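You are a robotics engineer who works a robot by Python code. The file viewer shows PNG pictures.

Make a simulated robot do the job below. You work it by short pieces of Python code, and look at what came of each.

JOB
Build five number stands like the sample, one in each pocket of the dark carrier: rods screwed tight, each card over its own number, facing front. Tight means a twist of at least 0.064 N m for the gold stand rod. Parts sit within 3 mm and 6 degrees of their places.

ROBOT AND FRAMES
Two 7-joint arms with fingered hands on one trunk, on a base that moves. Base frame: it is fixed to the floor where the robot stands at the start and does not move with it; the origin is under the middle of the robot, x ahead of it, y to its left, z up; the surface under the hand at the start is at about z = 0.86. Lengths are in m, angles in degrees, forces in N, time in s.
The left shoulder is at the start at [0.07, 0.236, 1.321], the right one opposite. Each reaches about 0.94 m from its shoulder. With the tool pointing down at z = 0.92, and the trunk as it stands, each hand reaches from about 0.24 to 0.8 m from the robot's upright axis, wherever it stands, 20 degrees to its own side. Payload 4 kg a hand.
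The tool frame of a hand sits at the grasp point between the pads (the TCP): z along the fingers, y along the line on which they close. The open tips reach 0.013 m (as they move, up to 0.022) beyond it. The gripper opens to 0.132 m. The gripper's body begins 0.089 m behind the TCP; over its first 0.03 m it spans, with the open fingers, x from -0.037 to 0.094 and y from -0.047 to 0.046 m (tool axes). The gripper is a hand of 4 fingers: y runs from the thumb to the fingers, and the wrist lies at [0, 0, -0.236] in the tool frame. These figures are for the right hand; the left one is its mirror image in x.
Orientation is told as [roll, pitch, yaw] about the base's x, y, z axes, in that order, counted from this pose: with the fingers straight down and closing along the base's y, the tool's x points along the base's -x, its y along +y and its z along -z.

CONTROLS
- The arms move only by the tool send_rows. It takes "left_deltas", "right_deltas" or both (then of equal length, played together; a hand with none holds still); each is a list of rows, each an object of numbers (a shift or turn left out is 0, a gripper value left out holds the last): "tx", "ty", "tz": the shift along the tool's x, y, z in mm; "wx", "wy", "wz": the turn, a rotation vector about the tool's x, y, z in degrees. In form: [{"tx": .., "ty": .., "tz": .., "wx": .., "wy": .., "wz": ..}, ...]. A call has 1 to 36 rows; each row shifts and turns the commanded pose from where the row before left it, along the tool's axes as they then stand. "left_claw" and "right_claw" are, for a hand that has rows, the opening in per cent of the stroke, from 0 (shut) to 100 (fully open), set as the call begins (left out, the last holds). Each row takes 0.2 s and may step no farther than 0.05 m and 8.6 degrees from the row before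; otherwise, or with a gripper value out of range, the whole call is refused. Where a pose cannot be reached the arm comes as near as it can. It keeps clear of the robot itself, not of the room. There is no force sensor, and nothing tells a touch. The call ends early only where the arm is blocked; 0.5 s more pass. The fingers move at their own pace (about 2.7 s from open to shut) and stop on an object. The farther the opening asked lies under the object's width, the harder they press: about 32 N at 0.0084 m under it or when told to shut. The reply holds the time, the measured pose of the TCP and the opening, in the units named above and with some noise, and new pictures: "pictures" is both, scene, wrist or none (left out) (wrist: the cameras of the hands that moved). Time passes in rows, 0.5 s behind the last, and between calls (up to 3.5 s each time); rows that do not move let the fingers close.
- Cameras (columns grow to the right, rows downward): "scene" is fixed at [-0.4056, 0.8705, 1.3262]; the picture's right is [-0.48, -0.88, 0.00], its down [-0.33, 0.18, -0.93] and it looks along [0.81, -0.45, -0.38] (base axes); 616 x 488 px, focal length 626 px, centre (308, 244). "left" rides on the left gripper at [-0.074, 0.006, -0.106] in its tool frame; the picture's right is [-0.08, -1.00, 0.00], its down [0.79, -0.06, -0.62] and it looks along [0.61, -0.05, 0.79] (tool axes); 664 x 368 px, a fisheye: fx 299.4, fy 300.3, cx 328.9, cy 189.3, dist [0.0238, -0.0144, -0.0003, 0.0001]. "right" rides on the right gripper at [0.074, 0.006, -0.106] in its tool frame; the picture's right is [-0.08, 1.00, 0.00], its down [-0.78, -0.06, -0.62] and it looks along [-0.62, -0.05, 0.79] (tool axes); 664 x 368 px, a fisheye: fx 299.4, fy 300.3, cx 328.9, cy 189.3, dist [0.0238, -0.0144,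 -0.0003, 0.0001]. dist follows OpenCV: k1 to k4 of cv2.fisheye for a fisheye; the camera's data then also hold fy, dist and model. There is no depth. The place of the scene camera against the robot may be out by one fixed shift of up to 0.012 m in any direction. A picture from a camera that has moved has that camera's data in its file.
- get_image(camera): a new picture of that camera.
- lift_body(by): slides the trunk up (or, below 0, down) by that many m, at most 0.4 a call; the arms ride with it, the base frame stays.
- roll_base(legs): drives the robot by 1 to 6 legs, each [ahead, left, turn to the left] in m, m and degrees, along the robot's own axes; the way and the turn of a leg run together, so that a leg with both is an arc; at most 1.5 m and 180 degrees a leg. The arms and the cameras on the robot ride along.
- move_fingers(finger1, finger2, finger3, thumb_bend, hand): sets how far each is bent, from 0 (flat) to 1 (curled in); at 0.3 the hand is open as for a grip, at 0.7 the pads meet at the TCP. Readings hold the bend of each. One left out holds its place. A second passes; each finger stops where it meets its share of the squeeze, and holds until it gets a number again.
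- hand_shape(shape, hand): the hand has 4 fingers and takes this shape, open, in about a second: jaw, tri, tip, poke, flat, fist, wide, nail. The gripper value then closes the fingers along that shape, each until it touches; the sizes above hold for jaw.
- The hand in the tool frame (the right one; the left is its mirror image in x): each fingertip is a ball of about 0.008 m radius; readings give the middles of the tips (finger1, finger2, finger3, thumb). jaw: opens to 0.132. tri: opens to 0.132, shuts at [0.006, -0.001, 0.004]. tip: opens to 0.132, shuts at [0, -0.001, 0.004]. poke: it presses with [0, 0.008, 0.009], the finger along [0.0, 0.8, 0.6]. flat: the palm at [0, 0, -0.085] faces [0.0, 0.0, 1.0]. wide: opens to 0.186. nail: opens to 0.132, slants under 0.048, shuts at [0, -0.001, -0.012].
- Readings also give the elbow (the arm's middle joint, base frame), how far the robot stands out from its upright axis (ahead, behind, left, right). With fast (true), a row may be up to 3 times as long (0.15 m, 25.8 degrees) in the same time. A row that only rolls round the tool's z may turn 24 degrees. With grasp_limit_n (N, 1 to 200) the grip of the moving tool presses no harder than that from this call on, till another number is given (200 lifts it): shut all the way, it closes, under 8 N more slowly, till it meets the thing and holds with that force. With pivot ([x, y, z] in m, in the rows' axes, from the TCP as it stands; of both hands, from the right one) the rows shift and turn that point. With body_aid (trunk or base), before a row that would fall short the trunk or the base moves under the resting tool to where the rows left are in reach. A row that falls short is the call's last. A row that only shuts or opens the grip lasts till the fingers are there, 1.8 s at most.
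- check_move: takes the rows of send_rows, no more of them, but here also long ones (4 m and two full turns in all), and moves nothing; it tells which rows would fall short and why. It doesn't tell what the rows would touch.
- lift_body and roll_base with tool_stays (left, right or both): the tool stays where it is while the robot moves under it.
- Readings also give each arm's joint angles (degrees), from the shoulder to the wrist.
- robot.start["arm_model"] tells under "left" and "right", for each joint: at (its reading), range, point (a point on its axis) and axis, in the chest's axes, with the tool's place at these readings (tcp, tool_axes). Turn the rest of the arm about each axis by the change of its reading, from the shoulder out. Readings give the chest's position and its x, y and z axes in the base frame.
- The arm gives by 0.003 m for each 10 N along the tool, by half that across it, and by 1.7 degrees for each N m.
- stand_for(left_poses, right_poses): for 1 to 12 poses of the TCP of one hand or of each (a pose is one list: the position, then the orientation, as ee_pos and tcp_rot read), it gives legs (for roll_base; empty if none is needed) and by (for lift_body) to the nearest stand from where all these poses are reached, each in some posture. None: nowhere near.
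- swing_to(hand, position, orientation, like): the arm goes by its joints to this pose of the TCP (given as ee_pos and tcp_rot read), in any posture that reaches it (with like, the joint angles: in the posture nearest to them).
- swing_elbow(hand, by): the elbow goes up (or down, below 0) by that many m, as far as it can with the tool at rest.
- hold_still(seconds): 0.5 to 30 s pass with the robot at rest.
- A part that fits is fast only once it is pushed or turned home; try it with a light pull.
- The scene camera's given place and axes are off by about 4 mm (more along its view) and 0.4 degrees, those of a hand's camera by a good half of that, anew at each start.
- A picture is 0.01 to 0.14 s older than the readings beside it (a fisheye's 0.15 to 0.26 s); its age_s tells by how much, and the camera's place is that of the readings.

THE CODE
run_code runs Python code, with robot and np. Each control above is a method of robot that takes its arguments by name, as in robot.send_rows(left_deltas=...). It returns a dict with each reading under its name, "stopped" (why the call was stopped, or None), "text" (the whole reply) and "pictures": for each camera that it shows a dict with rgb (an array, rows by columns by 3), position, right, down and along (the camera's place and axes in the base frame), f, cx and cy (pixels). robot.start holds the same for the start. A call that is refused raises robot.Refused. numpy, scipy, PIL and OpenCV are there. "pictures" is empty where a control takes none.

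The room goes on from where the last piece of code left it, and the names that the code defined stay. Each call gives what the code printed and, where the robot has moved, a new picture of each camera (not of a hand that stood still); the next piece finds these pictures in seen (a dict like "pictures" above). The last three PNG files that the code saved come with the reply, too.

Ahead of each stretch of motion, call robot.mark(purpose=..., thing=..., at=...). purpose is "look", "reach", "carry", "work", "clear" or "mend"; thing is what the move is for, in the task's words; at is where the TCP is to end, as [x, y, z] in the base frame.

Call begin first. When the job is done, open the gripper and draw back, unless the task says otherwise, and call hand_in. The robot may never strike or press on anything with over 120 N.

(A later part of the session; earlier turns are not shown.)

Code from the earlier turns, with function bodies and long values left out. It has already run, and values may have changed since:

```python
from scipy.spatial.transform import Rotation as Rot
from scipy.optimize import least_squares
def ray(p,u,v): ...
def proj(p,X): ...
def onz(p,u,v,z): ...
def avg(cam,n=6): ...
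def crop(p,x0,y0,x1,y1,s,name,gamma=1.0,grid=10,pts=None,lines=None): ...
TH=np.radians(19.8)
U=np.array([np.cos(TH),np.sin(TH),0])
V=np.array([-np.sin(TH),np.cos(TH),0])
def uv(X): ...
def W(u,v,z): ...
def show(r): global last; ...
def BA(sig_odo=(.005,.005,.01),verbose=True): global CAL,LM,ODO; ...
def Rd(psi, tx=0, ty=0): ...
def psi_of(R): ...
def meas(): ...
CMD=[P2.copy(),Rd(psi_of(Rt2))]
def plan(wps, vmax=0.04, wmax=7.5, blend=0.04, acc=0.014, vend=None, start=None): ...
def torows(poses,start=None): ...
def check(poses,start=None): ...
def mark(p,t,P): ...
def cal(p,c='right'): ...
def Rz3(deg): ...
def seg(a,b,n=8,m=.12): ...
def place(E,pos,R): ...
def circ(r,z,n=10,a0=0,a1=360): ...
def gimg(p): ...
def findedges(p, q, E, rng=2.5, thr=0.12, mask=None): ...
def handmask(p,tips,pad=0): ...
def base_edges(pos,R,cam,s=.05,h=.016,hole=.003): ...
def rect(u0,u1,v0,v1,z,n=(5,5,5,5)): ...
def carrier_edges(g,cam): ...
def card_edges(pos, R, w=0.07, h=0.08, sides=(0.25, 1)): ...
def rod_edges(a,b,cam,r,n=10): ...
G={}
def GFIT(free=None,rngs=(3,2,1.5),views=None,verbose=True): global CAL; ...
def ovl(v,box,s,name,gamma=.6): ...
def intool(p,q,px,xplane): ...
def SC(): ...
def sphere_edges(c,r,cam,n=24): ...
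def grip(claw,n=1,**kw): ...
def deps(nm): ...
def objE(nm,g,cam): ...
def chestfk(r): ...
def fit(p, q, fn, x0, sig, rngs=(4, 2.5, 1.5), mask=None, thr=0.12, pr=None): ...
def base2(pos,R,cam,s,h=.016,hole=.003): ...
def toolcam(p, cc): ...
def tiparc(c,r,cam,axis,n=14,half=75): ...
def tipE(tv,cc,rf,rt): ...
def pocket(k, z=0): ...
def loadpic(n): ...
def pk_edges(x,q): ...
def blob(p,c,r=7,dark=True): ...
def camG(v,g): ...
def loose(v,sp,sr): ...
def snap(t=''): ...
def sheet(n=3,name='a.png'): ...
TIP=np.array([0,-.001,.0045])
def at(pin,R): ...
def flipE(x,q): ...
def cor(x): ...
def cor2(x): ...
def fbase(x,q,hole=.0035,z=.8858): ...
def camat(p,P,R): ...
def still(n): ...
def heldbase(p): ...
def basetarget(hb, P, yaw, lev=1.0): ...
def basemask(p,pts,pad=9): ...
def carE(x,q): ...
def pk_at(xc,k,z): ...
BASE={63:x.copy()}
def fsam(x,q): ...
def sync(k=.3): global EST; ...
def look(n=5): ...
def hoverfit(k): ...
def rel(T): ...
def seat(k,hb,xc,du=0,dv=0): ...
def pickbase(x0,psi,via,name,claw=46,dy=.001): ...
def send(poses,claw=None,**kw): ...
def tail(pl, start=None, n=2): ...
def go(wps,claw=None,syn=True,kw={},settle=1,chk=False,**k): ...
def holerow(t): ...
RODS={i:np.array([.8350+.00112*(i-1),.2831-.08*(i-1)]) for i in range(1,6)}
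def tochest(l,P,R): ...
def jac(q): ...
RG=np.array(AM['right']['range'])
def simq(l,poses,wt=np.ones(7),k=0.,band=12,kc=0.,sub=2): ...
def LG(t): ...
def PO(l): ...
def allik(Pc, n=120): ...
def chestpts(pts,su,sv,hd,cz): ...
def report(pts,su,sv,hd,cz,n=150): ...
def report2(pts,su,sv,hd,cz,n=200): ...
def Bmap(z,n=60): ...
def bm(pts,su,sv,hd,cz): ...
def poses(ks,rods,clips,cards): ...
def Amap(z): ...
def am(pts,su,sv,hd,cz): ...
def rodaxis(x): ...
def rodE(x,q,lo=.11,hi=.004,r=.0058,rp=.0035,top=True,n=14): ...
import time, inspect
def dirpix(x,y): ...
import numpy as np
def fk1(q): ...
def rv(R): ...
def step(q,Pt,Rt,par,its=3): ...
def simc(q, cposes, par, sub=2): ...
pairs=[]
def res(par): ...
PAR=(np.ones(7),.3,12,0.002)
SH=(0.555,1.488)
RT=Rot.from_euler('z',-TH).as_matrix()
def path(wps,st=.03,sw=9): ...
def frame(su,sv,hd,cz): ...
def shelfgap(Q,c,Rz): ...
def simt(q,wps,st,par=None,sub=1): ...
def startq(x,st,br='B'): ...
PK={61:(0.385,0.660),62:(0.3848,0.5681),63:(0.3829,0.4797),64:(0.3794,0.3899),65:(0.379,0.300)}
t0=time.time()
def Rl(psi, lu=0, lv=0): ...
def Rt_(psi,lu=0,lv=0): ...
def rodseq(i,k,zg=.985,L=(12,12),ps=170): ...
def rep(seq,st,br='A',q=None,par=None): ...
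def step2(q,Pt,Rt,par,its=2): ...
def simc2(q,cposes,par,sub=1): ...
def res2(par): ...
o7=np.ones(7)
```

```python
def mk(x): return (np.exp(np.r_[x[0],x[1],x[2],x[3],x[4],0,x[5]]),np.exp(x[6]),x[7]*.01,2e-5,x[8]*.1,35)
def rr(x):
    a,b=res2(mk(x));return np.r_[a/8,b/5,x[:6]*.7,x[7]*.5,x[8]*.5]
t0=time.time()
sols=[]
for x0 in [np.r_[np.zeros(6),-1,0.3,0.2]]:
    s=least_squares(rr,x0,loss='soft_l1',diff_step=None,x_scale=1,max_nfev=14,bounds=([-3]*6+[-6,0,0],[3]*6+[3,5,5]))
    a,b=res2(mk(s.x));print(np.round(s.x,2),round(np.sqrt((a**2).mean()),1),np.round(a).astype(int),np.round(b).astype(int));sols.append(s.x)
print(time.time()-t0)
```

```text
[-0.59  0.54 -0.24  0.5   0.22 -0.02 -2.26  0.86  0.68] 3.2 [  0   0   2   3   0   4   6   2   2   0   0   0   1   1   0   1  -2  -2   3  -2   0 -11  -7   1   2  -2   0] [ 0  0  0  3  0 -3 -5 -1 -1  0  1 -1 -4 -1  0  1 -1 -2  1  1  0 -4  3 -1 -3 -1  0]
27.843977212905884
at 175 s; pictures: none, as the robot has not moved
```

```python
ENS=[mk(sols[0]),(o7,1,0,2e-5,0,10),(o7,.1,.008,2e-5,.1,35)]
def simt(q,wps,st,par=None,sub=1):
    c,Rz=frame(*st);pl=path(wps);cp=[(Rz.T@(P-c),Rz.T@R) for P,R in pl];Q=simc2(np.array(q,float),cp,par or ENS[0],sub)
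    err=np.array([np.linalg.norm(fk1(q)[0]-P)+.2*np.linalg.norm(rv(R@fk1(q)[1].T)) for q,(P,R) in zip(Q,cp)])
    mg=np.minimum(Q-RG[:,0],RG[:,1]-Q)[:,:6];return Q,err,mg,shelfgap(Q,c,Rz)
def setelbow(q,st,ez):
    # move along the null space to the elbow height ez
    c,Rz=frame(*st);P,R,_,_=fk1(q);q=q.copy()
    for i in range(60):
        p,t,pts,ax=fk1(q);J=np.vstack([np.cross(ax,p-pts).T,.3*ax.T,np.r_[np.cross(ax[:3],pts[3]-pts[:3])[:,2],0,0,0,0]*.3])
        e=np.r_[P-p,.3*rv(R@t.T),.3*np.clip(ez-c[2]-pts[3][2],-.01,.01)];q=q+np.degrees(J.T@np.linalg.solve(J@J.T+1e-5*np.eye(7),e))
    return q
def startA(x,st,ez):
    c,Rz=frame(*st);q=np.array([92,60,-112,100,-70,0,0.])
    P=Rz.T@(np.array(x[:3])-c);R=Rz.T@Rt_(*x[3:]);P0,R0,_,_=fk1(q);w=rv(R@R0.T)
    q=simc(q,[(P0+(P-P0)*f,Rot.from_rotvec(w*f).as_matrix()@R0) for f in np.r_[np.linspace(.1,1,10),1,1]],PAR,1)[-1]
    return setelbow(q,st,ez)
def rodseq(i,k,zg=.978,L=(12,12),ps=200,first=False):
    u,v=RODS[i][:2];pu,pv=PK[k];a,b=L
    return [(0.62,v+.03,0.99,170,0,0),(0.74,v,.982,180,0,0),(u,v,zg,180,0,0),(u,v,zg+.04,180,0,0),(0.79,v,zg+.086,180,a,b),(0.70,v,zg+.086,180,a,b),(0.55,(v+pv)/2,zg+.05,ps,0,b/2),(pu,pv,zg+.035,ps,0,0),(pu,pv,zg+.015,ps,0,0),(pu,pv,zg+.015,90,0,0),(pu,pv,zg+.015,0,0,0),(pu+.07,pv,zg+.015,0,0,0),(.52,pv-.05,zg+.015,90,0,0)]
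def Eseq():
    return [(0.66,.27,0.985,99,0,0),(0.83,.27,.985,99,0,0),(0.8316,.384,.92,99,0,0),(0.8316,.384,.883,99,0,0),(0.8316,.384,.93,99,0,0),(.83,.27,.975,99,0,0),(.70,.27,.975,99,0,0),(.5,.45,.93,90,0,0),(.47,.66,.91,90,0,0),(.385,.66,.9,90,0,0),(.385,.66,.95,90,0,0),(.5,.6,.98,120,0,0)]
def rep2(seq,st,q,par=None):
    Q,err,mg,g=simt(q,seq,st,par);j=np.unravel_index(mg.argmin(),mg.shape)
    return f'err{1000*err.max():3.0f} mg{mg.min():3.0f}(j{j[1]+1}) sh{1000*g.min():4.0f} q2[{Q[:,1].min():3.0f},{Q[:,1].max():3.0f}] q1[{Q[:,0].min():3.0f},{Q[:,0].max():3.0f}] q4[{Q[:,3].min():3.0f},{Q[:,3].max():3.0f}] dq{np.abs(np.diff(Q[:,:6],axis=0)).max():3.0f}'
seq1=rodseq(1,63)+Eseq()+rodseq(2,62)+rodseq(3,61)
t0=time.time()
for su,sv in [(.26,.11),(.28,.17),(.25,.2)]:
  for hd in [74,55,40]:
    for cz in [1.36,1.39,1.42]:
        st=(su,sv,hd,cz);q=startA(seq1[0],st,1.375);print(st,'|',rep2(seq1,st,q),'|',rep2(seq1,st,q,ENS[1]))
print(time.time()-t0)
```

```text
(0.26, 0.11, 74, 1.36) | err232 mg  0(j2) sh -53 q2[ 95,147] q1[-66, 37] q4[ 59,127] dq 38 | err145 mg  0(j1) sh -53 q2[ 93,147] q1[-66, 33] q4[ 60,127] dq 26
(0.26, 0.11, 74, 1.39) | err 16 mg  2(j5) sh -18 q2[ 20,132] q1[ 47,133] q4[ 16,124] dq 25 | err 56 mg  0(j5) sh  -0 q2[ 19,132] q1[ 51,145] q4[ 15,124] dq 20
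(0.26, 0.11, 74, 1.42) | err  1 mg  3(j3) sh -45 q2[ 18,130] q1[ -5,101] q4[ 11,122] dq 22 | err250 mg  0(j5) sh -32 q2[ -6,107] q1[ -5, 82] q4[  2,116] dq 42
(0.26, 0.11, 55, 1.36) | err  1 mg  0(j5) sh   1 q2[  2,113] q1[ 64,123] q4[ 19,124] dq 26 | err  2 mg  1(j5) sh  25 q2[  2,114] q1[ 77,132] q4[ 17,124] dq 19
(0.26, 0.11, 55, 1.39) | err  1 mg  2(j3) sh  -6 q2[  1,113] q1[ 73,113] q4[ 15,123] dq 17 | err  9 mg  5(j3) sh  14 q2[  0,114] q1[ 76,120] q4[ 19,123] dq 17
(0.26, 0.11, 55, 1.42) | err 17 mg  1(j3) sh -14 q2[ -1,113] q1[ 71,105] q4[ 12,121] dq 19 | err  7 mg  1(j3) sh   8 q2[ -0,114] q1[ 69,104] q4[ 11,121] dq 19
(0.26, 0.11, 40, 1.36) | err  1 mg  5(j5) sh -17 q2[-13, 99] q1[ 79,120] q4[ 19,124] dq 16 | err  3 mg  5(j5) sh   8 q2[-12, 99] q1[ 79,122] q4[ 18,125] dq 16
(0.26, 0.11, 40, 1.39) | err  2 mg  1(j3) sh -23 q2[-14, 99] q1[ 76,113] q4[ 17,123] dq 16 | err 21 mg  5(j3) sh   2 q2[-14, 99] q1[ 79,115] q4[ 21,123] dq 17
(0.26, 0.11, 40, 1.42) | err 28 mg  3(j3) sh -29 q2[-15, 98] q1[ 74,106] q4[ 17,121] dq 18 | err 29 mg  1(j3) sh  -0 q2[-14, 98] q1[ 67,107] q4[  8,122] dq 41
(0.28, 0.17, 74, 1.36) | err 25 mg  0(j5) sh -22 q2[ 31,143] q1[ 21,121] q4[ 41,133] dq 50 | err108 mg  0(j1) sh -53 q2[ 90,147] q1[-66, 69] q4[ 65,134] dq 29
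(0.28, 0.17, 74, 1.39) | err  0 mg  1(j5) sh -40 q2[ 30,141] q1[ 41,110] q4[ 41,131] dq 25 | err  0 mg  2(j5) sh -41 q2[ 29,141] q1[ 36, 98] q4[ 42,131] dq 25
(0.28, 0.17, 74, 1.42) | err  0 mg  4(j5) sh -53 q2[ 28,138] q1[ 48,115] q4[ 35,129] dq 13 | err  0 mg  5(j5) sh -53 q2[ 27,137] q1[ 36,118] q4[ 37,130] dq 15
(0.28, 0.17, 55, 1.36) | err  7 mg  0(j5) sh   2 q2[ 11,124] q1[ 45,121] q4[ 47,133] dq 25 | err  6 mg  0(j5) sh  32 q2[ 10,124] q1[ 83,134] q4[ 48,133] dq 21
(0.28, 0.17, 55, 1.39) | err  0 mg  3(j5) sh  -5 q2[ 10,123] q1[ 61,112] q4[ 42,131] dq 14 | err  0 mg  5(j5) sh  30 q2[ 10,124] q1[ 76,117] q4[ 41,131] dq 13
(0.28, 0.17, 55, 1.42) | err  0 mg  6(j5) sh -11 q2[ 10,122] q1[ 55,104] q4[ 35,129] dq 15 | err  0 mg  6(j5) sh  11 q2[ 10,123] q1[ 55,104] q4[ 33,128] dq 15
(0.28, 0.17, 40, 1.36) | err  0 mg  1(j5) sh -16 q2[ -4,109] q1[ 74,122] q4[ 48,133] dq 13 | err  0 mg  1(j5) sh  17 q2[ -3,109] q1[ 83,127] q4[ 47,133] dq 13
(0.28, 0.17, 40, 1.39) | err  0 mg  7(j5) sh -22 q2[ -4,109] q1[ 80,113] q4[ 42,131] dq 13 | err  0 mg  8(j5) sh  12 q2[ -4,109] q1[ 79,116] q4[ 41,131] dq 13
(0.28, 0.17, 40, 1.42) | err  0 mg  9(j5) sh -27 q2[ -5,108] q1[ 76,106] q4[ 35,128] dq 14 | err  0 mg  8(j5) sh   3 q2[ -4,109] q1[ 74,107] q4[ 32,129] dq 14
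(0.25, 0.2, 74, 1.36) | err 24 mg  0(j5) sh -15 q2[ 38,142] q1[ 23,120] q4[ 25,134] dq 50 | err 49 mg  0(j5) sh -53 q2[ 37,147] q1[-66,111] q4[ 35,134] dq 50
(0.25, 0.2, 74, 1.39) | err  3 mg  1(j5) sh -30 q2[ 37,140] q1[ 39,109] q4[ 25,132] dq 34 | err  1 mg  1(j5) sh -38 q2[ 36,140] q1[ 26, 99] q4[ 28,132] dq 29
(0.25, 0.2, 74, 1.42) | err  1 mg  4(j5) sh -47 q2[ 35,138] q1[ 46,108] q4[ 20,129] dq 16 | err  1 mg  4(j5) sh -53 q2[ 34,136] q1[ 27,111] q4[ 22,129] dq 19
(0.25, 0.2, 55, 1.36) | err  8 mg  0(j5) sh   5 q2[ 18,123] q1[ 51,131] q4[ 36,134] dq 38 | err 18 mg  0(j3) sh  23 q2[ 17,123] q1[ 64,148] q4[ 36,134] dq 21
(0.25, 0.2, 55, 1.39) | err  0 mg  3(j5) sh  -1 q2[ 17,123] q1[ 61,112] q4[ 29,132] dq 16 | err  0 mg  6(j5) sh  33 q2[ 17,123] q1[ 73,114] q4[ 25,132] dq 16
(0.25, 0.2, 55, 1.42) | err  1 mg  5(j5) sh  -6 q2[ 17,122] q1[ 34,104] q4[ 21,129] dq 18 | err  0 mg  5(j5) sh  11 q2[ 17,123] q1[ 34,103] q4[ 17,129] dq 18
(0.25, 0.2, 40, 1.36) | err  0 mg  0(j5) sh -10 q2[  3,108] q1[ 72,122] q4[ 37,134] dq 26 | err  0 mg  1(j5) sh  23 q2[  3,108] q1[ 81,119] q4[ 35,134] dq 17
(0.25, 0.2, 40, 1.39) | err  0 mg  6(j5) sh -16 q2[  2,108] q1[ 78,113] q4[ 29,132] dq 15 | err  0 mg  7(j5) sh  16 q2[  3,109] q1[ 76,113] q4[ 25,132] dq 15
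(0.25, 0.2, 40, 1.42) | err  0 mg  8(j5) sh -23 q2[  2,108] q1[ 73,106] q4[ 20,129] dq 16 | err  0 mg  8(j5) sh   6 q2[  3,108] q1[ 72,106] q4[ 16,129] dq 17
22.75712251663208
at 175 s; pictures: none, as the robot has not moved
```

```python
def prof(seq,st,q,par=None,every=1):
    Q,err,mg,g=simt(q,seq,st,par);c,Rz=frame(*st);pl=path(seq)
    for i in range(0,len(Q),every):
        E=fk1(Q[i])[2][3]@Rz.T+c;print(np.round(pl[i][0],3),np.round(np.degrees(np.arcsin(pl[i][1][:2,2]))).astype(int),np.round(Q[i]).astype(int),'E',np.round(E,3),'gap',round(1000*g[i]),'err',round(1000*err[i]))
    return Q
st=(.26,.11,55,1.37);sq=rodseq(2,62)+rodseq(3,61)[:2];q=startA(sq[0],st,1.36);Q=prof(sq,st,q,every=2)
```

```text
[0.644 0.227 0.988] [0 0] [ 84  85 -97 111 -79  -5 -92] E [ 0.575 -0.04   1.36 ] gap 75 err 0
[0.692 0.215 0.985] [0 0] [  84   85  -96  100  -78   -3 -106] E [ 0.577 -0.035  1.359] gap 76 err 0
[0.74  0.203 0.982] [0 0] [  84   82  -96   89  -78   -1 -119] E [ 0.583 -0.023  1.357] gap 77 err 0
[0.788 0.203 0.98 ] [0 0] [  84   77  -97   74  -77    2 -127] E [0.593 0.008 1.354] gap 79 err 0
[0.836 0.203 0.978] [0 0] [  85   70 -100   56  -77    6 -137] E [0.604 0.052 1.351] gap 81 err 0
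[0.836 0.203 1.018] [0 0] [  97   70 -111   59  -79    9 -136] E [0.603 0.047 1.377] gap 58 err 0
[0.805 0.203 1.049] [8 8] [ 102   87 -105   86  -76   -1 -126] E [ 0.571 -0.048  1.371] gap 64 err 0
[0.768 0.203 1.064] [12 12] [ 102   96 -102  101  -74   -6 -121] E [ 0.543 -0.094  1.362] gap 74 err 0
[0.722 0.203 1.064] [12 12] [  98  100  -98  112  -75   -8 -114] E [ 0.529 -0.112  1.361] gap 75 err 0
[0.681 0.226 1.06 ] [10 11] [  92   98  -93  119  -76   -8 -108] E [ 0.537 -0.102  1.367] gap 69 err 0
[0.644 0.272 1.05 ] [ 7 10] [  86   89  -89  121  -78   -8 -102] E [ 0.565 -0.06   1.368] gap 67 err 0
[0.606 0.317 1.042] [4 8] [ 88  80 -92 121 -80  -7 -97] E [ 0.588 -0.009  1.366] gap 69 err 0
[0.569 0.363 1.032] [1 7] [  95   70 -101  119  -78   -5  -94] E [0.604 0.05  1.376] gap 59 err 0
[0.532 0.406 1.026] [0 5] [  96   60 -104  117  -76   -3  -89] E [0.609 0.109 1.383] gap 52 err 0
[0.495 0.446 1.023] [0 4] [  98   50 -108  115  -74   -2  -81] E [0.603 0.171 1.397] gap 38 err 0
[0.458 0.487 1.02 ] [0 3] [  99   39 -110  110  -72    1  -75] E [0.585 0.231 1.407] gap 28 err 0
[0.422 0.528 1.016] [0 1] [ 100   29 -111  104  -71    4  -70] E [0.558 0.287 1.414] gap 21 err 0
[0.385 0.568 1.013] [0 0] [ 100   19 -112   96  -70    7  -68] E [0.521 0.337 1.418] gap 25 err 0
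[0.385 0.568 0.993] [0 0] [  97   19 -112   95  -70    5  -47] E [0.522 0.339 1.401] gap 40 err 0
[0.385 0.568 0.993] [0 0] [  96   19 -110   95  -71    4   -4] E [0.524 0.338 1.394] gap 46 err 0
[0.385 0.568 0.993] [0 0] [  95   19 -109   94  -72    4   40] E [0.525 0.337 1.39 ] gap 49 err 0
[0.385 0.568 0.993] [0 0] [  95   19 -108   94  -73    3   85] E [0.525 0.336 1.387] gap 52 err 0
[0.385 0.568 0.993] [0 0] [  94   19 -108   94  -74    3  130] E [0.526 0.336 1.385] gap 54 err 0
[0.431 0.568 0.993] [0 0] [  96   23 -110   91  -72    5  123] E [0.538 0.32  1.392] gap 45 err 0
[0.471 0.556 0.993] [0 0] [  99   26 -116   91  -68    8   97] E [0.55  0.301 1.406] gap 29 err 0
[0.504 0.531 0.993] [0 0] [ 103   30 -123   93  -63   10   50] E [0.561 0.278 1.426] gap 9 err 0
[0.528 0.49  0.993] [0 0] [ 106   36 -127   99  -61    9   20] E [0.577 0.241 1.436] gap -1 err 0
[0.543 0.434 0.992] [0 0] [ 109   45 -129  107  -62    5    5] E [0.594 0.187 1.435] gap 0 err 0
[0.558 0.378 0.992] [0 0] [ 111   55 -131  113  -64    2  -12] E [0.604 0.127 1.428] gap 7 err 0
[0.574 0.322 0.991] [0 0] [ 113   66 -132  117  -67   -1  -30] E [0.603 0.063 1.414] gap 21 err 0
[0.589 0.265 0.991] [0 0] [ 116   78 -133  120  -72   -4  -51] E [ 0.59  -0.002  1.393] gap 42 err 0
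[0.605 0.209 0.99 ] [0 0] [ 119   90 -132  120  -79   -6  -73] E [ 0.563 -0.063  1.363] gap 72 err 0
[0.62  0.153 0.99 ] [0 0] [  93   99 -105  119  -79   -7  -95] E [ 0.532 -0.108  1.36 ] gap 77 err 0
[0.668 0.141 0.987] [0 0] [  90   97 -103  109  -78   -4 -108] E [ 0.538 -0.101  1.362] gap 74 err 0
[0.716 0.129 0.984] [0 0] [  87   95 -100   98  -77   -2 -120] E [ 0.548 -0.087  1.363] gap 72 err 0
at 175 s; pictures: none, as the robot has not moved
```

```python
CV={62:.281,64:.201,61:.120,63:.0405,65:-.0385}
def cardseq(k,ps=90):
    v=CV[k];pu,pv=PK[k]
    return [(0.70,v,0.98,ps),(0.745,v,.97,ps),(0.745,v,.935,ps),(0.745,v,1.0,ps),(0.62,v+.03,1.02,ps),(0.48,(v+3*pv)/4,1.12,ps),(pu+.02,pv,1.18,ps),(pu,pv,1.175,ps),(pu,pv,1.135,ps),(pu,pv,1.175,ps),(pu+.07,pv-.03,1.16,ps),(0.56,(pv+v)/2,1.04,ps)]
seq3=sum([cardseq(k) for k in(61,62,63,64,65)],[])
t0=time.time()
for su,sv in [(.15,.12),(.18,.12),(.16,.06)]:
  for hd in [55,40,25]:
    for cz in [1.36,1.41,1.46]:
        st=(su,sv,hd,cz);q=startA(seq3[0],st,1.36);print(st,'|',rep2(seq3,st,q),'|',rep2(seq3,st,q,ENS[1]))
print(time.time()-t0)
```

```text
(0.15, 0.12, 55, 1.36) | err127 mg  0(j5) sh   3 q2[  6,142] q1[-66,152] q4[ 42,141] dq 26 | err 73 mg  0(j3) sh   4 q2[  7,143] q1[-66,141] q4[ 44,141] dq 45
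(0.15, 0.12, 55, 1.41) | err 79 mg  0(j1) sh -12 q2[  9,143] q1[-66,119] q4[ 35,141] dq 45 | err 73 mg  0(j1) sh -10 q2[ 10,144] q1[-66,118] q4[ 34,141] dq 42
(0.15, 0.12, 55, 1.46) | err  6 mg  1(j5) sh   4 q2[ 10,120] q1[-42,124] q4[ 14,140] dq 50 | err  3 mg  1(j5) sh   4 q2[ 11,123] q1[-39,122] q4[ 14,140] dq 44
(0.15, 0.12, 40, 1.36) | err188 mg  0(j5) sh  23 q2[ -7,131] q1[-37,138] q4[ 42,141] dq 50 | err363 mg  0(j3) sh -43 q2[ -6,131] q1[-36,169] q4[ 42,141] dq 50
(0.15, 0.12, 40, 1.41) | err  8 mg  1(j5) sh  10 q2[ -5,130] q1[-47,128] q4[ 35,141] dq 50 | err  4 mg  0(j5) sh  11 q2[ -4,132] q1[-43,124] q4[ 32,141] dq 50
(0.15, 0.12, 40, 1.46) | err  1 mg  3(j5) sh   1 q2[ -5, 92] q1[ 57,125] q4[ 18,140] dq 15 | err  2 mg  4(j5) sh   5 q2[ -3, 92] q1[ 56,118] q4[ 16,140] dq 18
(0.15, 0.12, 25, 1.36) | err  0 mg  3(j2) sh  22 q2[-20, 78] q1[ 87,138] q4[ 43,141] dq 12 | err  0 mg  3(j4) sh  23 q2[-19, 77] q1[ 86,134] q4[ 40,141] dq 13
(0.15, 0.12, 25, 1.41) | err  0 mg  3(j4) sh   9 q2[-19, 78] q1[ 76,128] q4[ 35,141] dq 12 | err  0 mg  3(j4) sh  11 q2[-18, 77] q1[ 75,122] q4[ 29,141] dq 14
(0.15, 0.12, 25, 1.46) | err  1 mg  4(j4) sh  -1 q2[-19, 77] q1[ 67,119] q4[ 20,140] dq 15 | err  3 mg  4(j4) sh   4 q2[-18, 76] q1[ 66,113] q4[ 17,140] dq 19
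(0.18, 0.12, 55, 1.36) | err268 mg  0(j1) sh -13 q2[ 79,147] q1[-66,133] q4[ 64,144] dq 50 | err128 mg  0(j3) sh -16 q2[ 77,147] q1[-66,141] q4[ 63,144] dq 50
(0.18, 0.12, 55, 1.41) | err 91 mg  0(j1) sh -35 q2[  8,143] q1[-66,120] q4[ 51,144] dq 50 | err 36 mg  0(j1) sh -34 q2[ 10,144] q1[-66,118] q4[ 51,144] dq 46
(0.18, 0.12, 55, 1.46) | err 11 mg  0(j4) sh -25 q2[  9,119] q1[-56,124] q4[ 43,144] dq 50 | err  4 mg  0(j4) sh -26 q2[ 11,123] q1[-44,121] q4[ 42,144] dq 45
(0.18, 0.12, 40, 1.36) | err208 mg  0(j3) sh  -5 q2[ -7,130] q1[-66,159] q4[ 56,144] dq 49 | err356 mg  0(j3) sh -42 q2[ -6,130] q1[-58,168] q4[ 57,144] dq 50
(0.18, 0.12, 40, 1.41) | err 71 mg  0(j4) sh -19 q2[ -6,129] q1[-66,128] q4[ 52,144] dq 35 | err 50 mg  0(j4) sh -18 q2[ -4,130] q1[-66,123] q4[ 50,144] dq 36
(0.18, 0.12, 40, 1.46) | err  2 mg  0(j4) sh -26 q2[ -5, 95] q1[ 50,120] q4[ 43,144] dq 21 | err 13 mg  0(j4) sh -26 q2[ -4, 96] q1[ 49,116] q4[ 40,144] dq 11
(0.18, 0.12, 25, 1.36) | err 38 mg  0(j4) sh  -6 q2[-19, 82] q1[ 87,141] q4[ 57,144] dq 11 | err 37 mg  0(j3) sh  -4 q2[-19, 81] q1[ 87,140] q4[ 56,144] dq 13
(0.18, 0.12, 25, 1.41) | err 68 mg  0(j4) sh -19 q2[-19, 82] q1[ 75,123] q4[ 52,144] dq 19 | err 71 mg  0(j4) sh -18 q2[-18, 82] q1[ 74,122] q4[ 49,144] dq 14
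(0.18, 0.12, 25, 1.46) | err 18 mg  0(j4) sh -26 q2[-19, 80] q1[ 64,116] q4[ 42,144] dq 14 | err 12 mg  0(j4) sh -25 q2[-18, 80] q1[ 63,113] q4[ 38,144] dq 11
(0.16, 0.06, 55, 1.36) | err 38 mg  0(j2) sh  -0 q2[-10,147] q1[-66,131] q4[ 32,134] dq 49 | err243 mg  0(j3) sh  -0 q2[-11,147] q1[-65,140] q4[ 31,134] dq 50
(0.16, 0.06, 55, 1.41) | err  2 mg  2(j5) sh   1 q2[-10,129] q1[-44,127] q4[ 28,134] dq 26 | err  4 mg  2(j5) sh   1 q2[-10,131] q1[-41,125] q4[ 24,134] dq 29
(0.16, 0.06, 55, 1.46) | err  2 mg  1(j5) sh  -6 q2[ -8,101] q1[ 40,127] q4[ 16,133] dq 24 | err  5 mg  1(j5) sh  -6 q2[-10,102] q1[ 42,120] q4[ 15,133] dq 22
(0.16, 0.06, 40, 1.36) | err 93 mg  0(j5) sh  14 q2[-22, 89] q1[ 87,149] q4[ 38,134] dq 13 | err 26 mg  0(j2) sh  13 q2[-23, 87] q1[ 86,144] q4[ 38,134] dq 14
(0.16, 0.06, 40, 1.41) | err  4 mg  2(j2) sh   1 q2[-21, 89] q1[ 73,129] q4[ 28,134] dq 13 | err  6 mg  0(j2) sh   1 q2[-23, 89] q1[ 72,123] q4[ 24,134] dq 15
(0.16, 0.06, 40, 1.46) | err  4 mg  2(j2) sh  -7 q2[-21, 87] q1[ 61,119] q4[ 15,133] dq 17 | err  6 mg  0(j2) sh  -6 q2[-23, 86] q1[ 60,115] q4[ 15,133] dq 22
(0.16, 0.06, 25, 1.36) | err121 mg  0(j2) sh  13 q2[-23, 73] q1[ 87,133] q4[ 39,134] dq 22 | err102 mg  0(j2) sh  13 q2[-23, 73] q1[ 86,126] q4[ 38,134] dq 14
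(0.16, 0.06, 25, 1.41) | err104 mg  0(j2) sh   1 q2[-23, 73] q1[ 77,125] q4[ 28,134] dq 38 | err 37 mg  0(j2) sh   1 q2[-23, 72] q1[ 76,119] q4[ 21,134] dq 16
(0.16, 0.06, 25, 1.46) | err131 mg  0(j2) sh  -8 q2[-23, 71] q1[ 69,116] q4[ 17,133] dq 21 | err 35 mg  0(j2) sh  -6 q2[-23, 71] q1[ 68,113] q4[ 16,133] dq 21
29.645722150802612
at 175 s; pictures: none, as the robot has not moved
```

```python
pR=avg('right',6);qT=toolcam(pR,CAL['right'])
def onx(q,u,v,x):
    d=ray(q,u,v);o=np.array(q['position']);return o+d*(x-o[0])/d[0]
crop(pR,140,80,560,368,3,'hand31.png',gamma=.6,grid=20)
p0=robot.start['pictures']['right'];crop(p0,120,80,580,368,3,'hand132.png',gamma=.6,grid=20)
pl0=robot.start['pictures']['left']
print('side wall',[np.round(uv(onz(pl0,*x,0)),2) for x in [(230,190),(280,270),(325,340)]], 'table left end',[np.round(uv(onz(pl0,*x,.863)),2) for x in [(62,233),(2,150)]])
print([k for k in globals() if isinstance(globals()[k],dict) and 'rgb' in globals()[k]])
```

```text
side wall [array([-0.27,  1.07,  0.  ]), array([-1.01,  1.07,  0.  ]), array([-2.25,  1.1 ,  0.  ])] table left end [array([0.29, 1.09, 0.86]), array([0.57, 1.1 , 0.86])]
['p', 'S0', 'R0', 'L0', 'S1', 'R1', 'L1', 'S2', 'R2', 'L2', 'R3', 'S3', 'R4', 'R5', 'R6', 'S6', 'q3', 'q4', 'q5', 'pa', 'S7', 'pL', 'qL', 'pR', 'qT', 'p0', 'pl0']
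at 175 s; pictures: hand31.png, hand132.png
```

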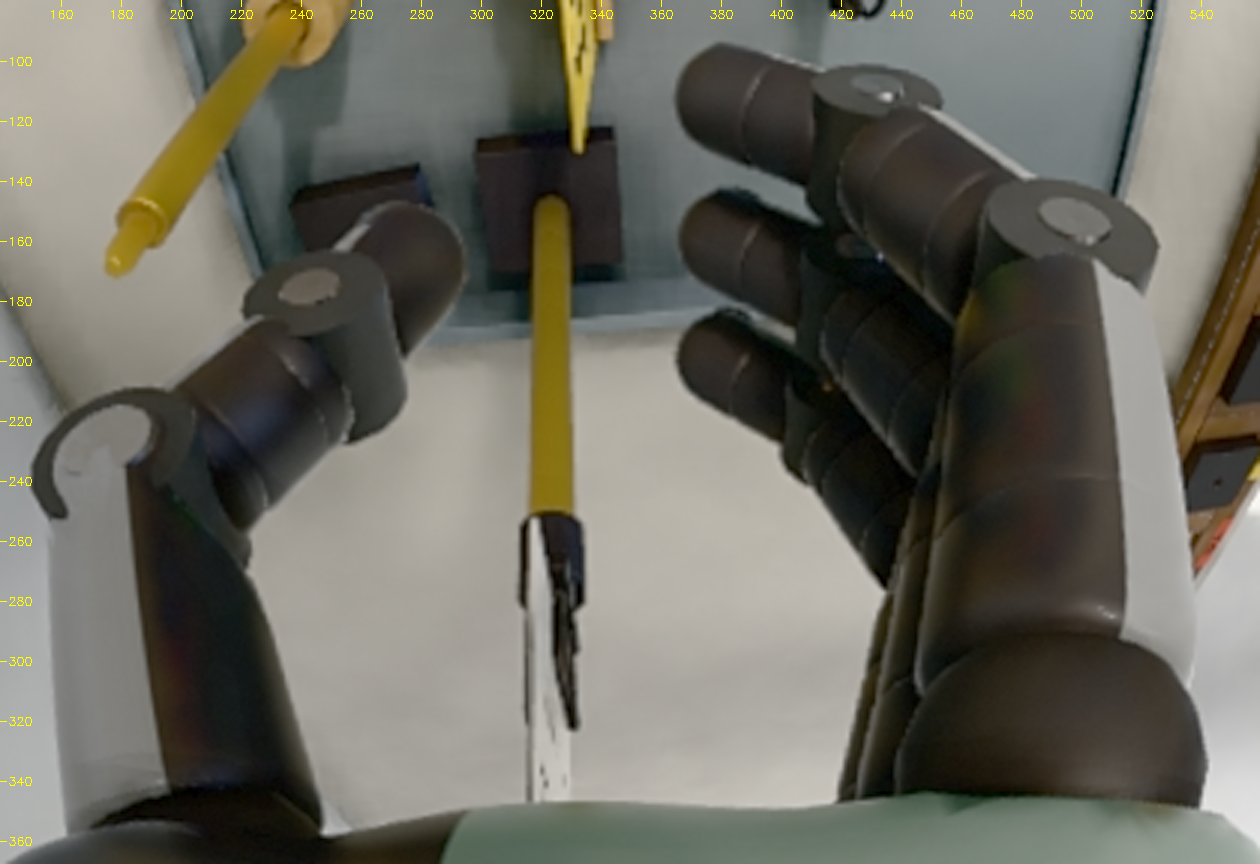

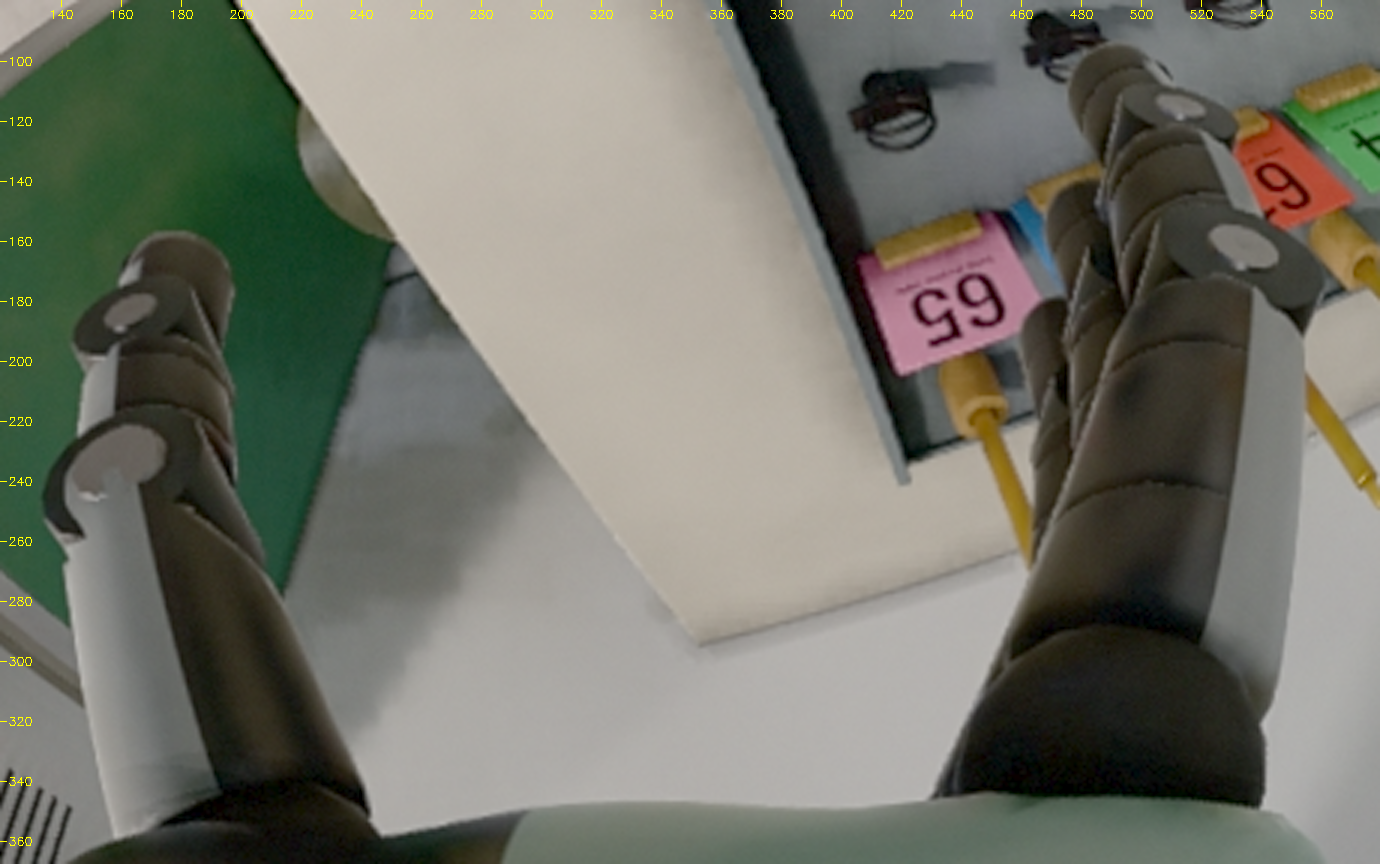

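```python
for nm,pts in [('31',dict(tPIP=(175,226),tDIP=(242,175),fPIP=(498,152),fDIP=(432,108.5),tPIPout=(150.5,236),fPIPout=(526,162))),('132',dict(tPIP=(159,233),tDIP=(163,184),fPIP=(534,162),fDIP=(512,115),tPIPout=(134.5,245),fPIPout=(561,175)))]:
    for k,px in pts.items():
        xs=(.011,.014) if k[0]=='t' else (.033,.035)
        print(nm,k,[np.round(1000*onx(qT,*px,x),1) for x in xs])
print(proj(qT,np.array([[.0234,.0242,.0049],[0,.0236,.0052],[-.0237,.0233,.0052],[0,-.0249,.004]])))
print(BASE,G,TIP)
```

```text
31 tPIP [array([ 11. , -52.1, -42.9]), array([ 14. , -49.3, -46. ])]
31 tDIP [array([ 11. , -33.6, -15.7]), array([ 14. , -31.8, -20.2])]
31 fPIP [array([ 33. ,  48.1, -43.9]), array([ 35. ,  45.9, -47.1])]
31 fDIP [array([ 33. ,  37.2, -14.6]), array([ 35. ,  35.6, -19.1])]
31 tPIPout [array([ 11. , -60.4, -47.6]), array([ 14. , -57.3, -50.4])]
31 fPIPout [array([ 33. ,  54.6, -49.2]), array([ 35. ,  52.1, -52.1])]
132 tPIP [array([ 11. , -57.4, -46.2]), array([ 14. , -54.4, -49.1])]
132 tDIP [array([ 11. , -69.4, -17.7]), array([ 14. , -65.9, -22. ])]
132 fPIP [array([ 33. ,  57.3, -49.3]), array([ 35. ,  54.7, -52.2])]
132 fDIP [array([ 33. ,  66.8, -19.6]), array([ 35. ,  63.8, -24. ])]
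132 tPIPout [array([ 11. , -65.4, -51.8]), array([ 14. , -62.1, -54.5])]
132 fPIPout [array([ 33. ,  62.9, -55.7]), array([ 35. ,  60.1, -58.3])]
[[385.5615 112.2287]
 [382.8833 159.8977]
 [380.7027 200.1377]
 [275.9957 168.0863]]
{63: array([ 0.3829,  0.4797, -1.2145,  0.8944]), 62: array([ 0.3848,  0.5681, -0.8397,  0.8946]), 64: array([ 0.3794,  0.3899, -0.8518,  0.8939])} {'scene0': np.float64(-0.009694217402912325), 'scene1': np.float64(0.002573134119575754), 'scene2': np.float64(-0.013779454353156922), 'scene3': np.float64(-0.004188318033071433), 'scene4': np.float64(-0.0016832823577225208), 'scene5': np.float64(-0.00025609209255716536), 'right0': np.float64(-0.001092009561052111), 'right1': np.float64(0.001433533989719049), 'right2': np.float64(-0.0009659269088566644), 'right3': np.float64(-0.001726223016566615), 'right4': np.float64(-0.0009272161602318865), 'right5': np.float64(-0.0008068692061528754), 'left0': np.float64(-0.0001373007880429298), 'left1': np.float64(0.0021491311640072556), 'left2': np.float64(0.00018679711120108655), 'left3': np.float64(-0.0010719180381611937), 'left4': np.float64(0.0003973800467338139), 'left5': np.float64(-0.0027132585292166975), 'Au': np.float64(0.5613933345113107), 'Av': np.float64(-0.0444244556985899), 'Ayaw': np.float64(0.010346017180430272), 'Bu': np.float64(0.5867150850223313), 'Bv': np.float64(0.10766987890303528), 'Byaw': np.float64(-0.007501716498505895), 'Cu': np.float64(0.5892619961437113), 'Cv': np.float64(0.37512274773756105), 'Cyaw': np.float64(-0.005364858974908506), 'Du': np.float64(0.6815016431487169), 'Dv': np.float64(0.3683484601214283), 'Dyaw': np.float64(0.010955594710253438), 'Eu': np.float64(0.8315544987890635), 'Ev': np.float64(0.38408438877222395), 'Eyaw': np.float64(0.009143043791401014), 'bz': np.float64(0.8853753819911409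), 'bs': np.float64(0.051635134315534736), 'bh': np.float64(0.016040671913242096), 'cu': np.float64(0.38170471904753367), 'cv': np.float64(0.48116884362706774), 'cz': np.float64(0.8761256718603243), 'cyaw': np.float64(-0.0007588316380545296), 'pk': np.float64(0.05326159162339451), 'pd': np.float64(0.004901290603602024), 'pitch': np.float64(0.09034409804621395), 'l0': np.float64(-0.06183631370342445), 'lw': np.float64(0.025180203200389464), 'lz': np.float64(-0.0003037169918757986), 'k62u': np.float64(0.7427828637099843), 'k62v': np.float64(0.2809929638477089), 'k62yaw': np.float64(0.0008472543771475845), 'k64u': np.float64(0.7437354830051714), 'k64v': np.float64(0.2008846965241265), 'k64yaw': np.float64(0.0008298096209090184), 'k61u': np.float64(0.7451405680043046), 'k61v': np.float64(0.12022468956516165), 'k61yaw': np.float64(-0.0011770508341860334), 'k63u': np.float64(0.7471450404997125), 'k63v': np.float64(0.040479702235765476), 'k63yaw': np.float64(-0.000665558243943661), 'k65u': np.float64(0.7479066508278482), 'k65v': np.float64(-0.03847647218721456), 'k65yaw': np.float64(0.0010218802280997532), 'kz': np.float64(0.9495705541519567), 'kw': np.float64(0.07089654844597461), 'r1u': np.float64(0.8350133260549479), 'r1v': np.float64(0.2830716590919909), 'r2u': np.float64(0.8360964684791347), 'r2v': np.float64(0.20310334306282937), 'r3u': np.float64(0.8363160142858089), 'r3v': np.float64(0.12389550434658131), 'r4u': np.float64(0.8411381970026056), 'r4v': np.float64(0.04664363183614012), 'r5u': np.float64(0.8526512791107964), 'r5v': np.float64(-0.0506145938426061), 'rr': np.float64(0.005697625743515396), 'odo0x': np.float64(-0.0006471183913449545), 'odo0y': np.float64(0.0012247876185378656), 'odo0h': np.float64(0.0014635928782441286), 'R2_0': np.float64(0.0008204869308775525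), 'R2_1': np.float64(0.0014776909993582635), 'R2_2': np.float64(0.001689756181508925), 'R2_3': np.float64(-0.0032835435511858143), 'R2_4': np.float64(0.0006394982849838017), 'R2_5': np.float64(-0.004657923287699974), 'R3_0': np.float64(0.00011257138127142198), 'R3_1': np.float64(-0.00033961281864444047), 'R3_2': np.float64(-0.00021702042806115876), 'R3_3': np.float64(-0.0004608255065087051), 'R3_4': np.float64(0.002077246552281114), 'R3_5': np.float64(0.0027606151688861227), 'R4_0': np.float64(-0.0002824887509530228), 'R4_1': np.float64(0.0012182889904463023), 'R4_2': np.float64(0.0029491060978413786), 'R4_3': np.float64(0.0006014768894700722), 'R4_4': np.float64(0.003000686629577004), 'R4_5': np.float64(0.004045766047197143), 'R5_0': np.float64(3.3717444821519035e-06), 'R5_1': np.float64(-0.00020453959554345637), 'R5_2': np.float64(0.0002558505380344839), 'R5_3': np.float64(0.00032277683725274824), 'R5_4': np.float64(-4.243593651403758e-05), 'R5_5': np.float64(0.0010306544870928077), 'R6_0': np.float64(-2.020874922989834e-06), 'R6_1': np.float64(0.0001014093053914456), 'R6_2': np.float64(-9.830550387936662e-05), 'R6_3': np.float64(0.00022363533147044983), 'R6_4': np.float64(0.00024230646822344097), 'R6_5': np.float64(-0.0008535663516443326), 'R0_0': np.float64(4.2726382850315846e-05), 'R0_1': np.float64(5.1395330862187255e-06), 'R0_2': np.float64(-0.00024897721058037513), 'R0_3': np.float64(-0.0008887065974365341), 'R0_4': np.float64(0.00028853168010705056), 'R0_5': np.float64(-0.0002793863115265135), 'L0_0': np.float64(-5.3398256738253926e-05), 'L0_1': np.float64(2.1391933252064338e-05), 'L0_2': np.float64(3.278995092770602e-05), 'L0_3': np.float64(0.0002018198175595726), 'L0_4': np.float64(4.6127722007624546e-05), 'L0_5': np.float64(0.0003804021223437517)} [ 0.     -0.001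   0.0045]
at 175 s; pictures: none, as the robot has not moved
```

```python
def chain(pts,rs,st=.007):
    o=[]
    for a,b,ra,rb in zip(pts[:-1],pts[1:],rs[:-1],rs[1:]):
        a=np.array(a,float);b=np.array(b,float);n=int(np.ceil(np.linalg.norm(b-a)/st))
        for f in np.linspace(0,1,n+1): o.append(np.r_[a+f*(b-a),ra+f*(rb-ra)])
    return o
def handsph(g,go=None):
    S=[];N=[]
    def add(n,l): S.extend(l);N.extend([n]*len(l))
    for i,x in enumerate((.023,0,-.023)):
        gg=g if (i==1 or go is None) else go
        add(f'f{i+1}',chain([(x,gg/2+.008,.005),(x,.037+(gg-.031)*.31,-.015),(x,min(.048+(gg-.031)*.13,.058),-.045),(x,.034,-.09)],[.008,.0098,.0105,.011]))
    add('thumb',chain([(0,-g/2-.0095,.004),(0,-.034-(g-.031)*.36,-.016),(0,max(-.052-(g-.031)*.09,-.059),-.044),(0,-.035,-.09)],[.009,.0115,.012,.013]))
    add('palm',[np.r_[x,y,z,.015] for x in(-.025,0,.025) for y in(-.032,-.011,.011,.032) for z in(-.1,-.123)])
    add('box',[np.r_[-.05,y,z,.011] for y in(-.008,.008) for z in(-.112,-.128)])
    add('cam',[np.r_[.08,.006,-.113,.019],np.r_[.06,.006,-.125,.012]])
    add('wrist',[np.r_[0,0,z,.041] for z in(-.15,-.18,-.21,-.236)])
    return np.array(S),N
OBS={}
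def obox(n,c,h,yaw=0): OBS[n]=('b',np.array(c,float),np.array(h,float),Rz3(yaw))
def ocyl(n,c,r,z0,z1): OBS[n]=('c',np.array(c[:2],float),r,z0,z1)
def odist(o,X):
    if o[0]=='b': d=np.abs((X-o[1])@o[3])-o[2]
    else: d=np.c_[np.linalg.norm(X[:,:2]-o[1],axis=1)-o[2],np.abs(X[:,2]-(o[3]+o[4])/2)-(o[4]-o[3])/2]
    return np.linalg.norm(np.maximum(d,0),axis=1)+np.minimum(d.max(1),0)
obox('table',(.67,.41,.84),(.375,.685,.023));obox('trayfloor',(.697,.162,.865),(.181,.255,.004),.8)
obox('traywallL',(.694,.4165,.882),(.183,.003,.016),.8);obox('traywallR',(.70,-.093,.882),(.183,.003,.016),.8)
obox('shelf',(.8,.4,1.5),(.245,.7,.012));obox('wall',(1.1,.4,1.2),(.07,1,.6))
obox('s_base',(.7597,.371,.877),(.026,.026,.009));ocyl('s_rod',(.7597,.371),.006,.88,1.04);ocyl('s_clip',(.7597,.371),.008,1.036,1.06);obox('s_bar',(.7597,.371,1.059),(.005,.016,.004));obox('s_card',(.7597,.3705,1.101),(.003,.0355,.041))
obox('E',(.8316,.3841,.877),(.026,.026,.009),9);obox('A',(.5615,-.0444,.877),(.026,.026,.009),10.3)
CU={62:.7428,64:.7437,61:.7451,63:.7471,65:.7479}
for i in RODS: ocyl(f'rod{i}',RODS[i],.006,.9,1.027);ocyl(f'pin{i}',RODS[i],.0036,1.02,1.044);ocyl(f'hold{i}',RODS[i],.015,.869,.906)
for k in CV: obox(f'card{k}',(CU[k],CV[k],.91),(.002,.0355,.040));obox(f'block{k}',(CU[k],CV[k],.877),(.011,.026,.009))
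CLIP={i+1:np.array([.656+.001*i,v]) for i,v in enumerate([.2794,.1995,.12,.04,-.04])}
for i in CLIP: obox(f'clip{i}',(*CLIP[i],.895),(.008,.016,.026))
obox('carrier',(.37,.4804,.872),(.052,.228,.01),-1)
for k in BASE: obox(f'base{k}',(*BASE[k][:2],.885),(.026,.026,.009),-1)
def chestT(l):
    return RT@np.array(l['chest position']),RT@np.array(l['chest axes']).T
def sim(pl,l=None,q=None,par=None,dz=0):
    l=l or last;c,A=chestT(l);q0=np.array(l['right_joint angles'],float)
    off=fk1(q0)[0]-A.T@(RT@np.array(l['right_ee_pos'])-c);c=c+[0,0,dz]
    cp=[(A.T@(RT@P-c)+off,A.T@RT@R) for P,R in pl];Q=simc2(q0 if q is None else q,cp,par or ENS[0],2)
    err=np.array([np.linalg.norm(fk1(x)[0]-P)+.2*np.linalg.norm(rv(R@fk1(x)[1].T)) for x,(P,R) in zip(Q,cp)])
    return Q,err,np.array([fk1(x)[2]@A.T+c for x in Q])
def clear(pl,g,skip=(),held=None,l=None,q=None,dz=0,go=None,top=4,verbose=False,arm=True):
    # smallest gaps (mm) between the arm, hand, held thing and the room along the poses
    S,N=handsph(g,go)
    if held is not None: S=np.vstack([S,held]);N=N+['HELD']*len(held)
    best={};fine=[]
    for a,b in zip(pl[:-1],pl[1:]):
        w=rv(b[1]@a[1].T);n=int(max(1,np.ceil(np.linalg.norm(b[0]-a[0])/.008),np.ceil(np.linalg.norm(w)/.07)))
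        fine+=[(a[0]+f*(b[0]-a[0]),Rot.from_rotvec(w*f).as_matrix()@a[1]) for f in np.arange(n)/n]
    fine.append(pl[-1]);X=np.concatenate([(S[:,:3]@R.T+P)@RT.T for P,R in fine]);rad=np.tile(S[:,3],len(fine));names=N*len(fine);at=np.repeat([RT@P for P,R in fine],len(S),0)
    Q=None
    if arm:
        for j,par in enumerate(ENS[:2]):
            Q_,err,PT=sim(pl,l,q,par,dz);mg=np.minimum(Q_-RG[:,0],RG[:,1]-Q_);jm=np.unravel_index(mg.argmin(),mg.shape)
            print(f'  model{j}: err {1000*err.max():.0f} margin {mg.min():.0f} (j{jm[1]+1}) elbow z {PT[:,3,2].min():.3f}..{PT[:,3,2].max():.3f} end',np.round(PT[-1,3],3),np.round(Q_[-1]).astype(int),'dq',round(np.abs(np.diff(Q_[:,:6],axis=0)).max()) if len(Q_)>1 else 0)
            if j==0: Q=Q_
            if verbose and j==0:
                for x,pt,(P,R) in zip(Q_,PT,pl): print('     ',np.round(RT@P,3),np.round(x).astype(int),np.round(pt[3],3))
            for pt,(P,R) in zip(PT,pl):
                a=np.array(chain([pt[1],pt[3],pt[4],pt[5]],[.055,.053,.037,.04],.03));X=np.vstack([X,a[:,:3]]);rad=np.r_[rad,a[:,3]];names=names+['arm']*len(a);at=np.vstack([at,np.tile(RT@P,(len(a),1))])
    for n,o in OBS.items():
        if n in skip: continue
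        d=odist(o,X)-rad;i=d.argmin();best[n]=(d[i],names[i],at[i])
    ks=sorted(best,key=lambda n:best[n][0]);ks=ks[:top]+(['shelf'] if 'shelf' not in ks[:top] else [])
    print('  gaps:','; '.join(f'{n} {1000*best[n][0]:.0f} ({best[n][1]} at {np.round(best[n][2],3)})' for n in ks))
    return Q
sync(1);print(uv(CMD[0]),psi_of(CMD[1]))
clear([(CMD[0],CMD[1]),(CMD[0]-[0,0,.025],CMD[1])],.031,arm=False)
s0=(CMD[0]-[0,0,.025],CMD[1])
pl=plan([(W(.70,.25,1.005),Rl(100)),(W(.65,.21,.99),Rl(110))],vmax=.025,start=s0)
Q=clear([s0]+pl,.031,dz=-.025,verbose=True)
```

```text
[0.7478 0.2752 1.0667] 89.75257753766998
  gaps: s_card 5 (box at [0.748 0.275 1.042]); pin1 37 (thumb at [0.748 0.275 1.042]); rod1 45 (thumb at [0.748 0.275 1.042]); s_bar 56 (f3 at [0.748 0.275 1.067]); shelf 144 (wrist at [0.748 0.275 1.067])
  model0: err 0 margin 7 (j5) elbow z 1.414..1.479 end [ 0.573 -0.004  1.479] [ 21 112 -58 113 -51   6 -25] dq 8
      [0.748 0.275 1.042] [  6  97 -20  84 -77   9 -22] [0.598 0.039 1.414]
      [0.744 0.273 1.039] [  8  98 -23  86 -75  10 -22] [0.597 0.036 1.419]
      [0.732 0.267 1.03 ] [ 11 101 -31  90 -71  11 -21] [0.595 0.03  1.43 ]
      [0.716 0.258 1.018] [ 14 103 -38  95 -65  11 -21] [0.591 0.023 1.441]
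      [0.7   0.248 1.008] [ 16 105 -44 100 -61  10 -21] [0.587 0.017 1.451]
      [0.683 0.236 1.   ] [ 18 107 -49 105 -57   9 -22] [0.583 0.01  1.461]
      [0.666 0.223 0.995] [ 20 110 -54 109 -54   7 -24] [0.578 0.003 1.471]
      [0.654 0.213 0.991] [ 21 111 -57 112 -51   6 -25] [ 0.574 -0.002  1.477]
      [0.65 0.21 0.99] [ 21 112 -58 113 -51   6 -25] [ 0.573 -0.004  1.479]
  model1: err 0 margin 7 (j5) elbow z 1.414..1.489 end [0.572 0.004 1.489] [ 16 113 -55 113 -48   7 -25] dq 7
  gaps: shelf -54 (arm at [0.65 0.21 0.99]); s_card 5 (box at [0.744 0.273 1.039]); pin1 37 (thumb at [0.748 0.275 1.042]); rod1 45 (thumb at [0.748 0.275 1.042])
at 175 s; pictures: none, as the robot has not moved
```

```python
def solveA(P,R,ez,l=None,dz=0,q0=(92,90,-108,105,-75,-5,-60.)):
    l=l or last;c,A=chestT(l);qn=np.array(l['right_joint angles'],float);off=fk1(qn)[0]-A.T@(RT@np.array(l['right_ee_pos'])-c);c=c+[0,0,dz]
    Pc=A.T@(RT@P-c)+off;Rc=A.T@RT@R;q=np.array(q0,float)
    for i in range(200):
        p,t,pts,ax=fk1(q);Je=np.r_[np.cross(ax[:3],pts[3]-pts[:3])[:,2],0,0,0,0]
        J=np.vstack([np.cross(ax,p-pts).T,.3*ax.T,Je*.3]);e=np.r_[Pc-p,.3*rv(Rc@t.T),.3*(ez-(A@pts[3]+c)[2])]
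        dq=np.degrees(J.T@np.linalg.solve(J@J.T+1e-5*np.eye(7),e));q=q+dq*min(1,5/max(np.abs(dq).max(),1e-9))
    return q
def jointpath(q1,l=None,dz=0,n=20):
    l=l or last;c,A=chestT(l);qn=np.array(l['right_joint angles'],float);off=fk1(qn)[0]-A.T@(RT@np.array(l['right_ee_pos'])-c);c=c+[0,0,dz];o=[];E=[]
    for f in np.linspace(0,1,n+1):
        p,t,pts,ax=fk1(qn+f*(q1-qn));o.append((RT.T@(A@(p-off)+c),RT.T@A@t));E.append(A@pts[3]+c)
    return o,np.array(E)
for tgt,ps_ in [((.66,.24,1.0),90),((.66,.24,1.0),150),((.66,.24,1.0),200)]:
    qA=solveA(W(*tgt),Rl(ps_),1.372,dz=-.025);o,E=jointpath(qA,dz=-.025)
    print(tgt,ps_,np.round(qA,1),'elbow z',np.round(E[::2,2],3))
    print([tuple(np.round(RT@P,3)) for P,R in o[::4]],[round(float(np.degrees(np.arccos(-R[2,2]))),1) for P,R in o[::4]])
    clear(o,.031,arm=False)
```

```text
(0.66, 0.24, 1.0) 90 [  88.9  102.1 -100.7  106.3  -78.8   -3.2  -12.1] elbow z [1.414 1.416 1.416 1.416 1.414 1.41  1.405 1.399 1.391 1.382 1.372]
code90:17: RuntimeWarning: invalid value encountered in arccos
  print([tuple(np.round(RT@P,3)) for P,R in o[::4]],[round(float(np.degrees(np.arccos(-R[2,2]))),1) for P,R in o[::4]])
[(np.float64(0.748), np.float64(0.275), np.float64(1.042)), (np.float64(0.741), np.float64(0.262), np.float64(1.043)), (np.float64(0.73), np.float64(0.249), np.float64(1.039)), (np.float64(0.713), np.float64(0.239), np.float64(1.03)), (np.float64(0.69), np.float64(0.236), np.float64(1.016)), (np.float64(0.66), np.float64(0.24), np.float64(1.0))] [0.8, 0.9, 2.0, 2.2, 1.5, nan]
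  gaps: s_card 5 (box at [0.748 0.275 1.042]); pin1 37 (thumb at [0.748 0.275 1.042]); rod1 45 (thumb at [0.748 0.275 1.042]); s_bar 58 (f3 at [0.748 0.275 1.042]); shelf 168 (wrist at [0.743 0.266 1.043])
(0.66, 0.24, 1.0) 150 [  88.9  102.1 -100.7  106.2  -78.8   -3.2  -72.1] elbow z [1.414 1.416 1.416 1.416 1.414 1.41  1.405 1.399 1.391 1.382 1.372]
[(np.float64(0.748), np.float64(0.275), np.float64(1.042)), (np.float64(0.741), np.float64(0.262), np.float64(1.043)), (np.float64(0.73), np.float64(0.249), np.float64(1.039)), (np.float64(0.713), np.float64(0.239), np.float64(1.03)), (np.float64(0.69), np.float64(0.236), np.float64(1.016)), (np.float64(0.66), np.float64(0.24), np.float64(1.0))] [0.8, 0.9, 2.0, 2.2, 1.5, nan]
  gaps: s_card 5 (box at [0.748 0.275 1.042]); pin1 37 (thumb at [0.748 0.275 1.042]); rod1 45 (thumb at [0.748 0.275 1.042]); s_bar 58 (f3 at [0.748 0.275 1.042]); shelf 168 (wrist at [0.743 0.266 1.043])
(0.66, 0.24, 1.0) 200 [  88.9  102.1 -100.7  106.2  -78.8   -3.2 -122.1] elbow z [1.414 1.416 1.416 1.416 1.414 1.41  1.405 1.399 1.391 1.382 1.372]
[(np.float64(0.748), np.float64(0.275), np.float64(1.042)), (np.float64(0.741), np.float64(0.262), np.float64(1.043)), (np.float64(0.73), np.float64(0.249), np.float64(1.039)), (np.float64(0.713), np.float64(0.239), np.float64(1.03)), (np.float64(0.69), np.float64(0.236), np.float64(1.016)), (np.float64(0.66), np.float64(0.24), np.float64(1.0))] [0.8, 0.9, 2.0, 2.2, 1.5, nan]
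  gaps: s_card 5 (box at [0.748 0.275 1.042]); pin1 37 (thumb at [0.748 0.275 1.042]); rod1 45 (thumb at [0.748 0.275 1.042]); s_bar 58 (thumb at [0.72  0.242 1.034]); shelf 168 (wrist at [0.743 0.266 1.043])
at 175 s; pictures: none, as the robot has not moved
```

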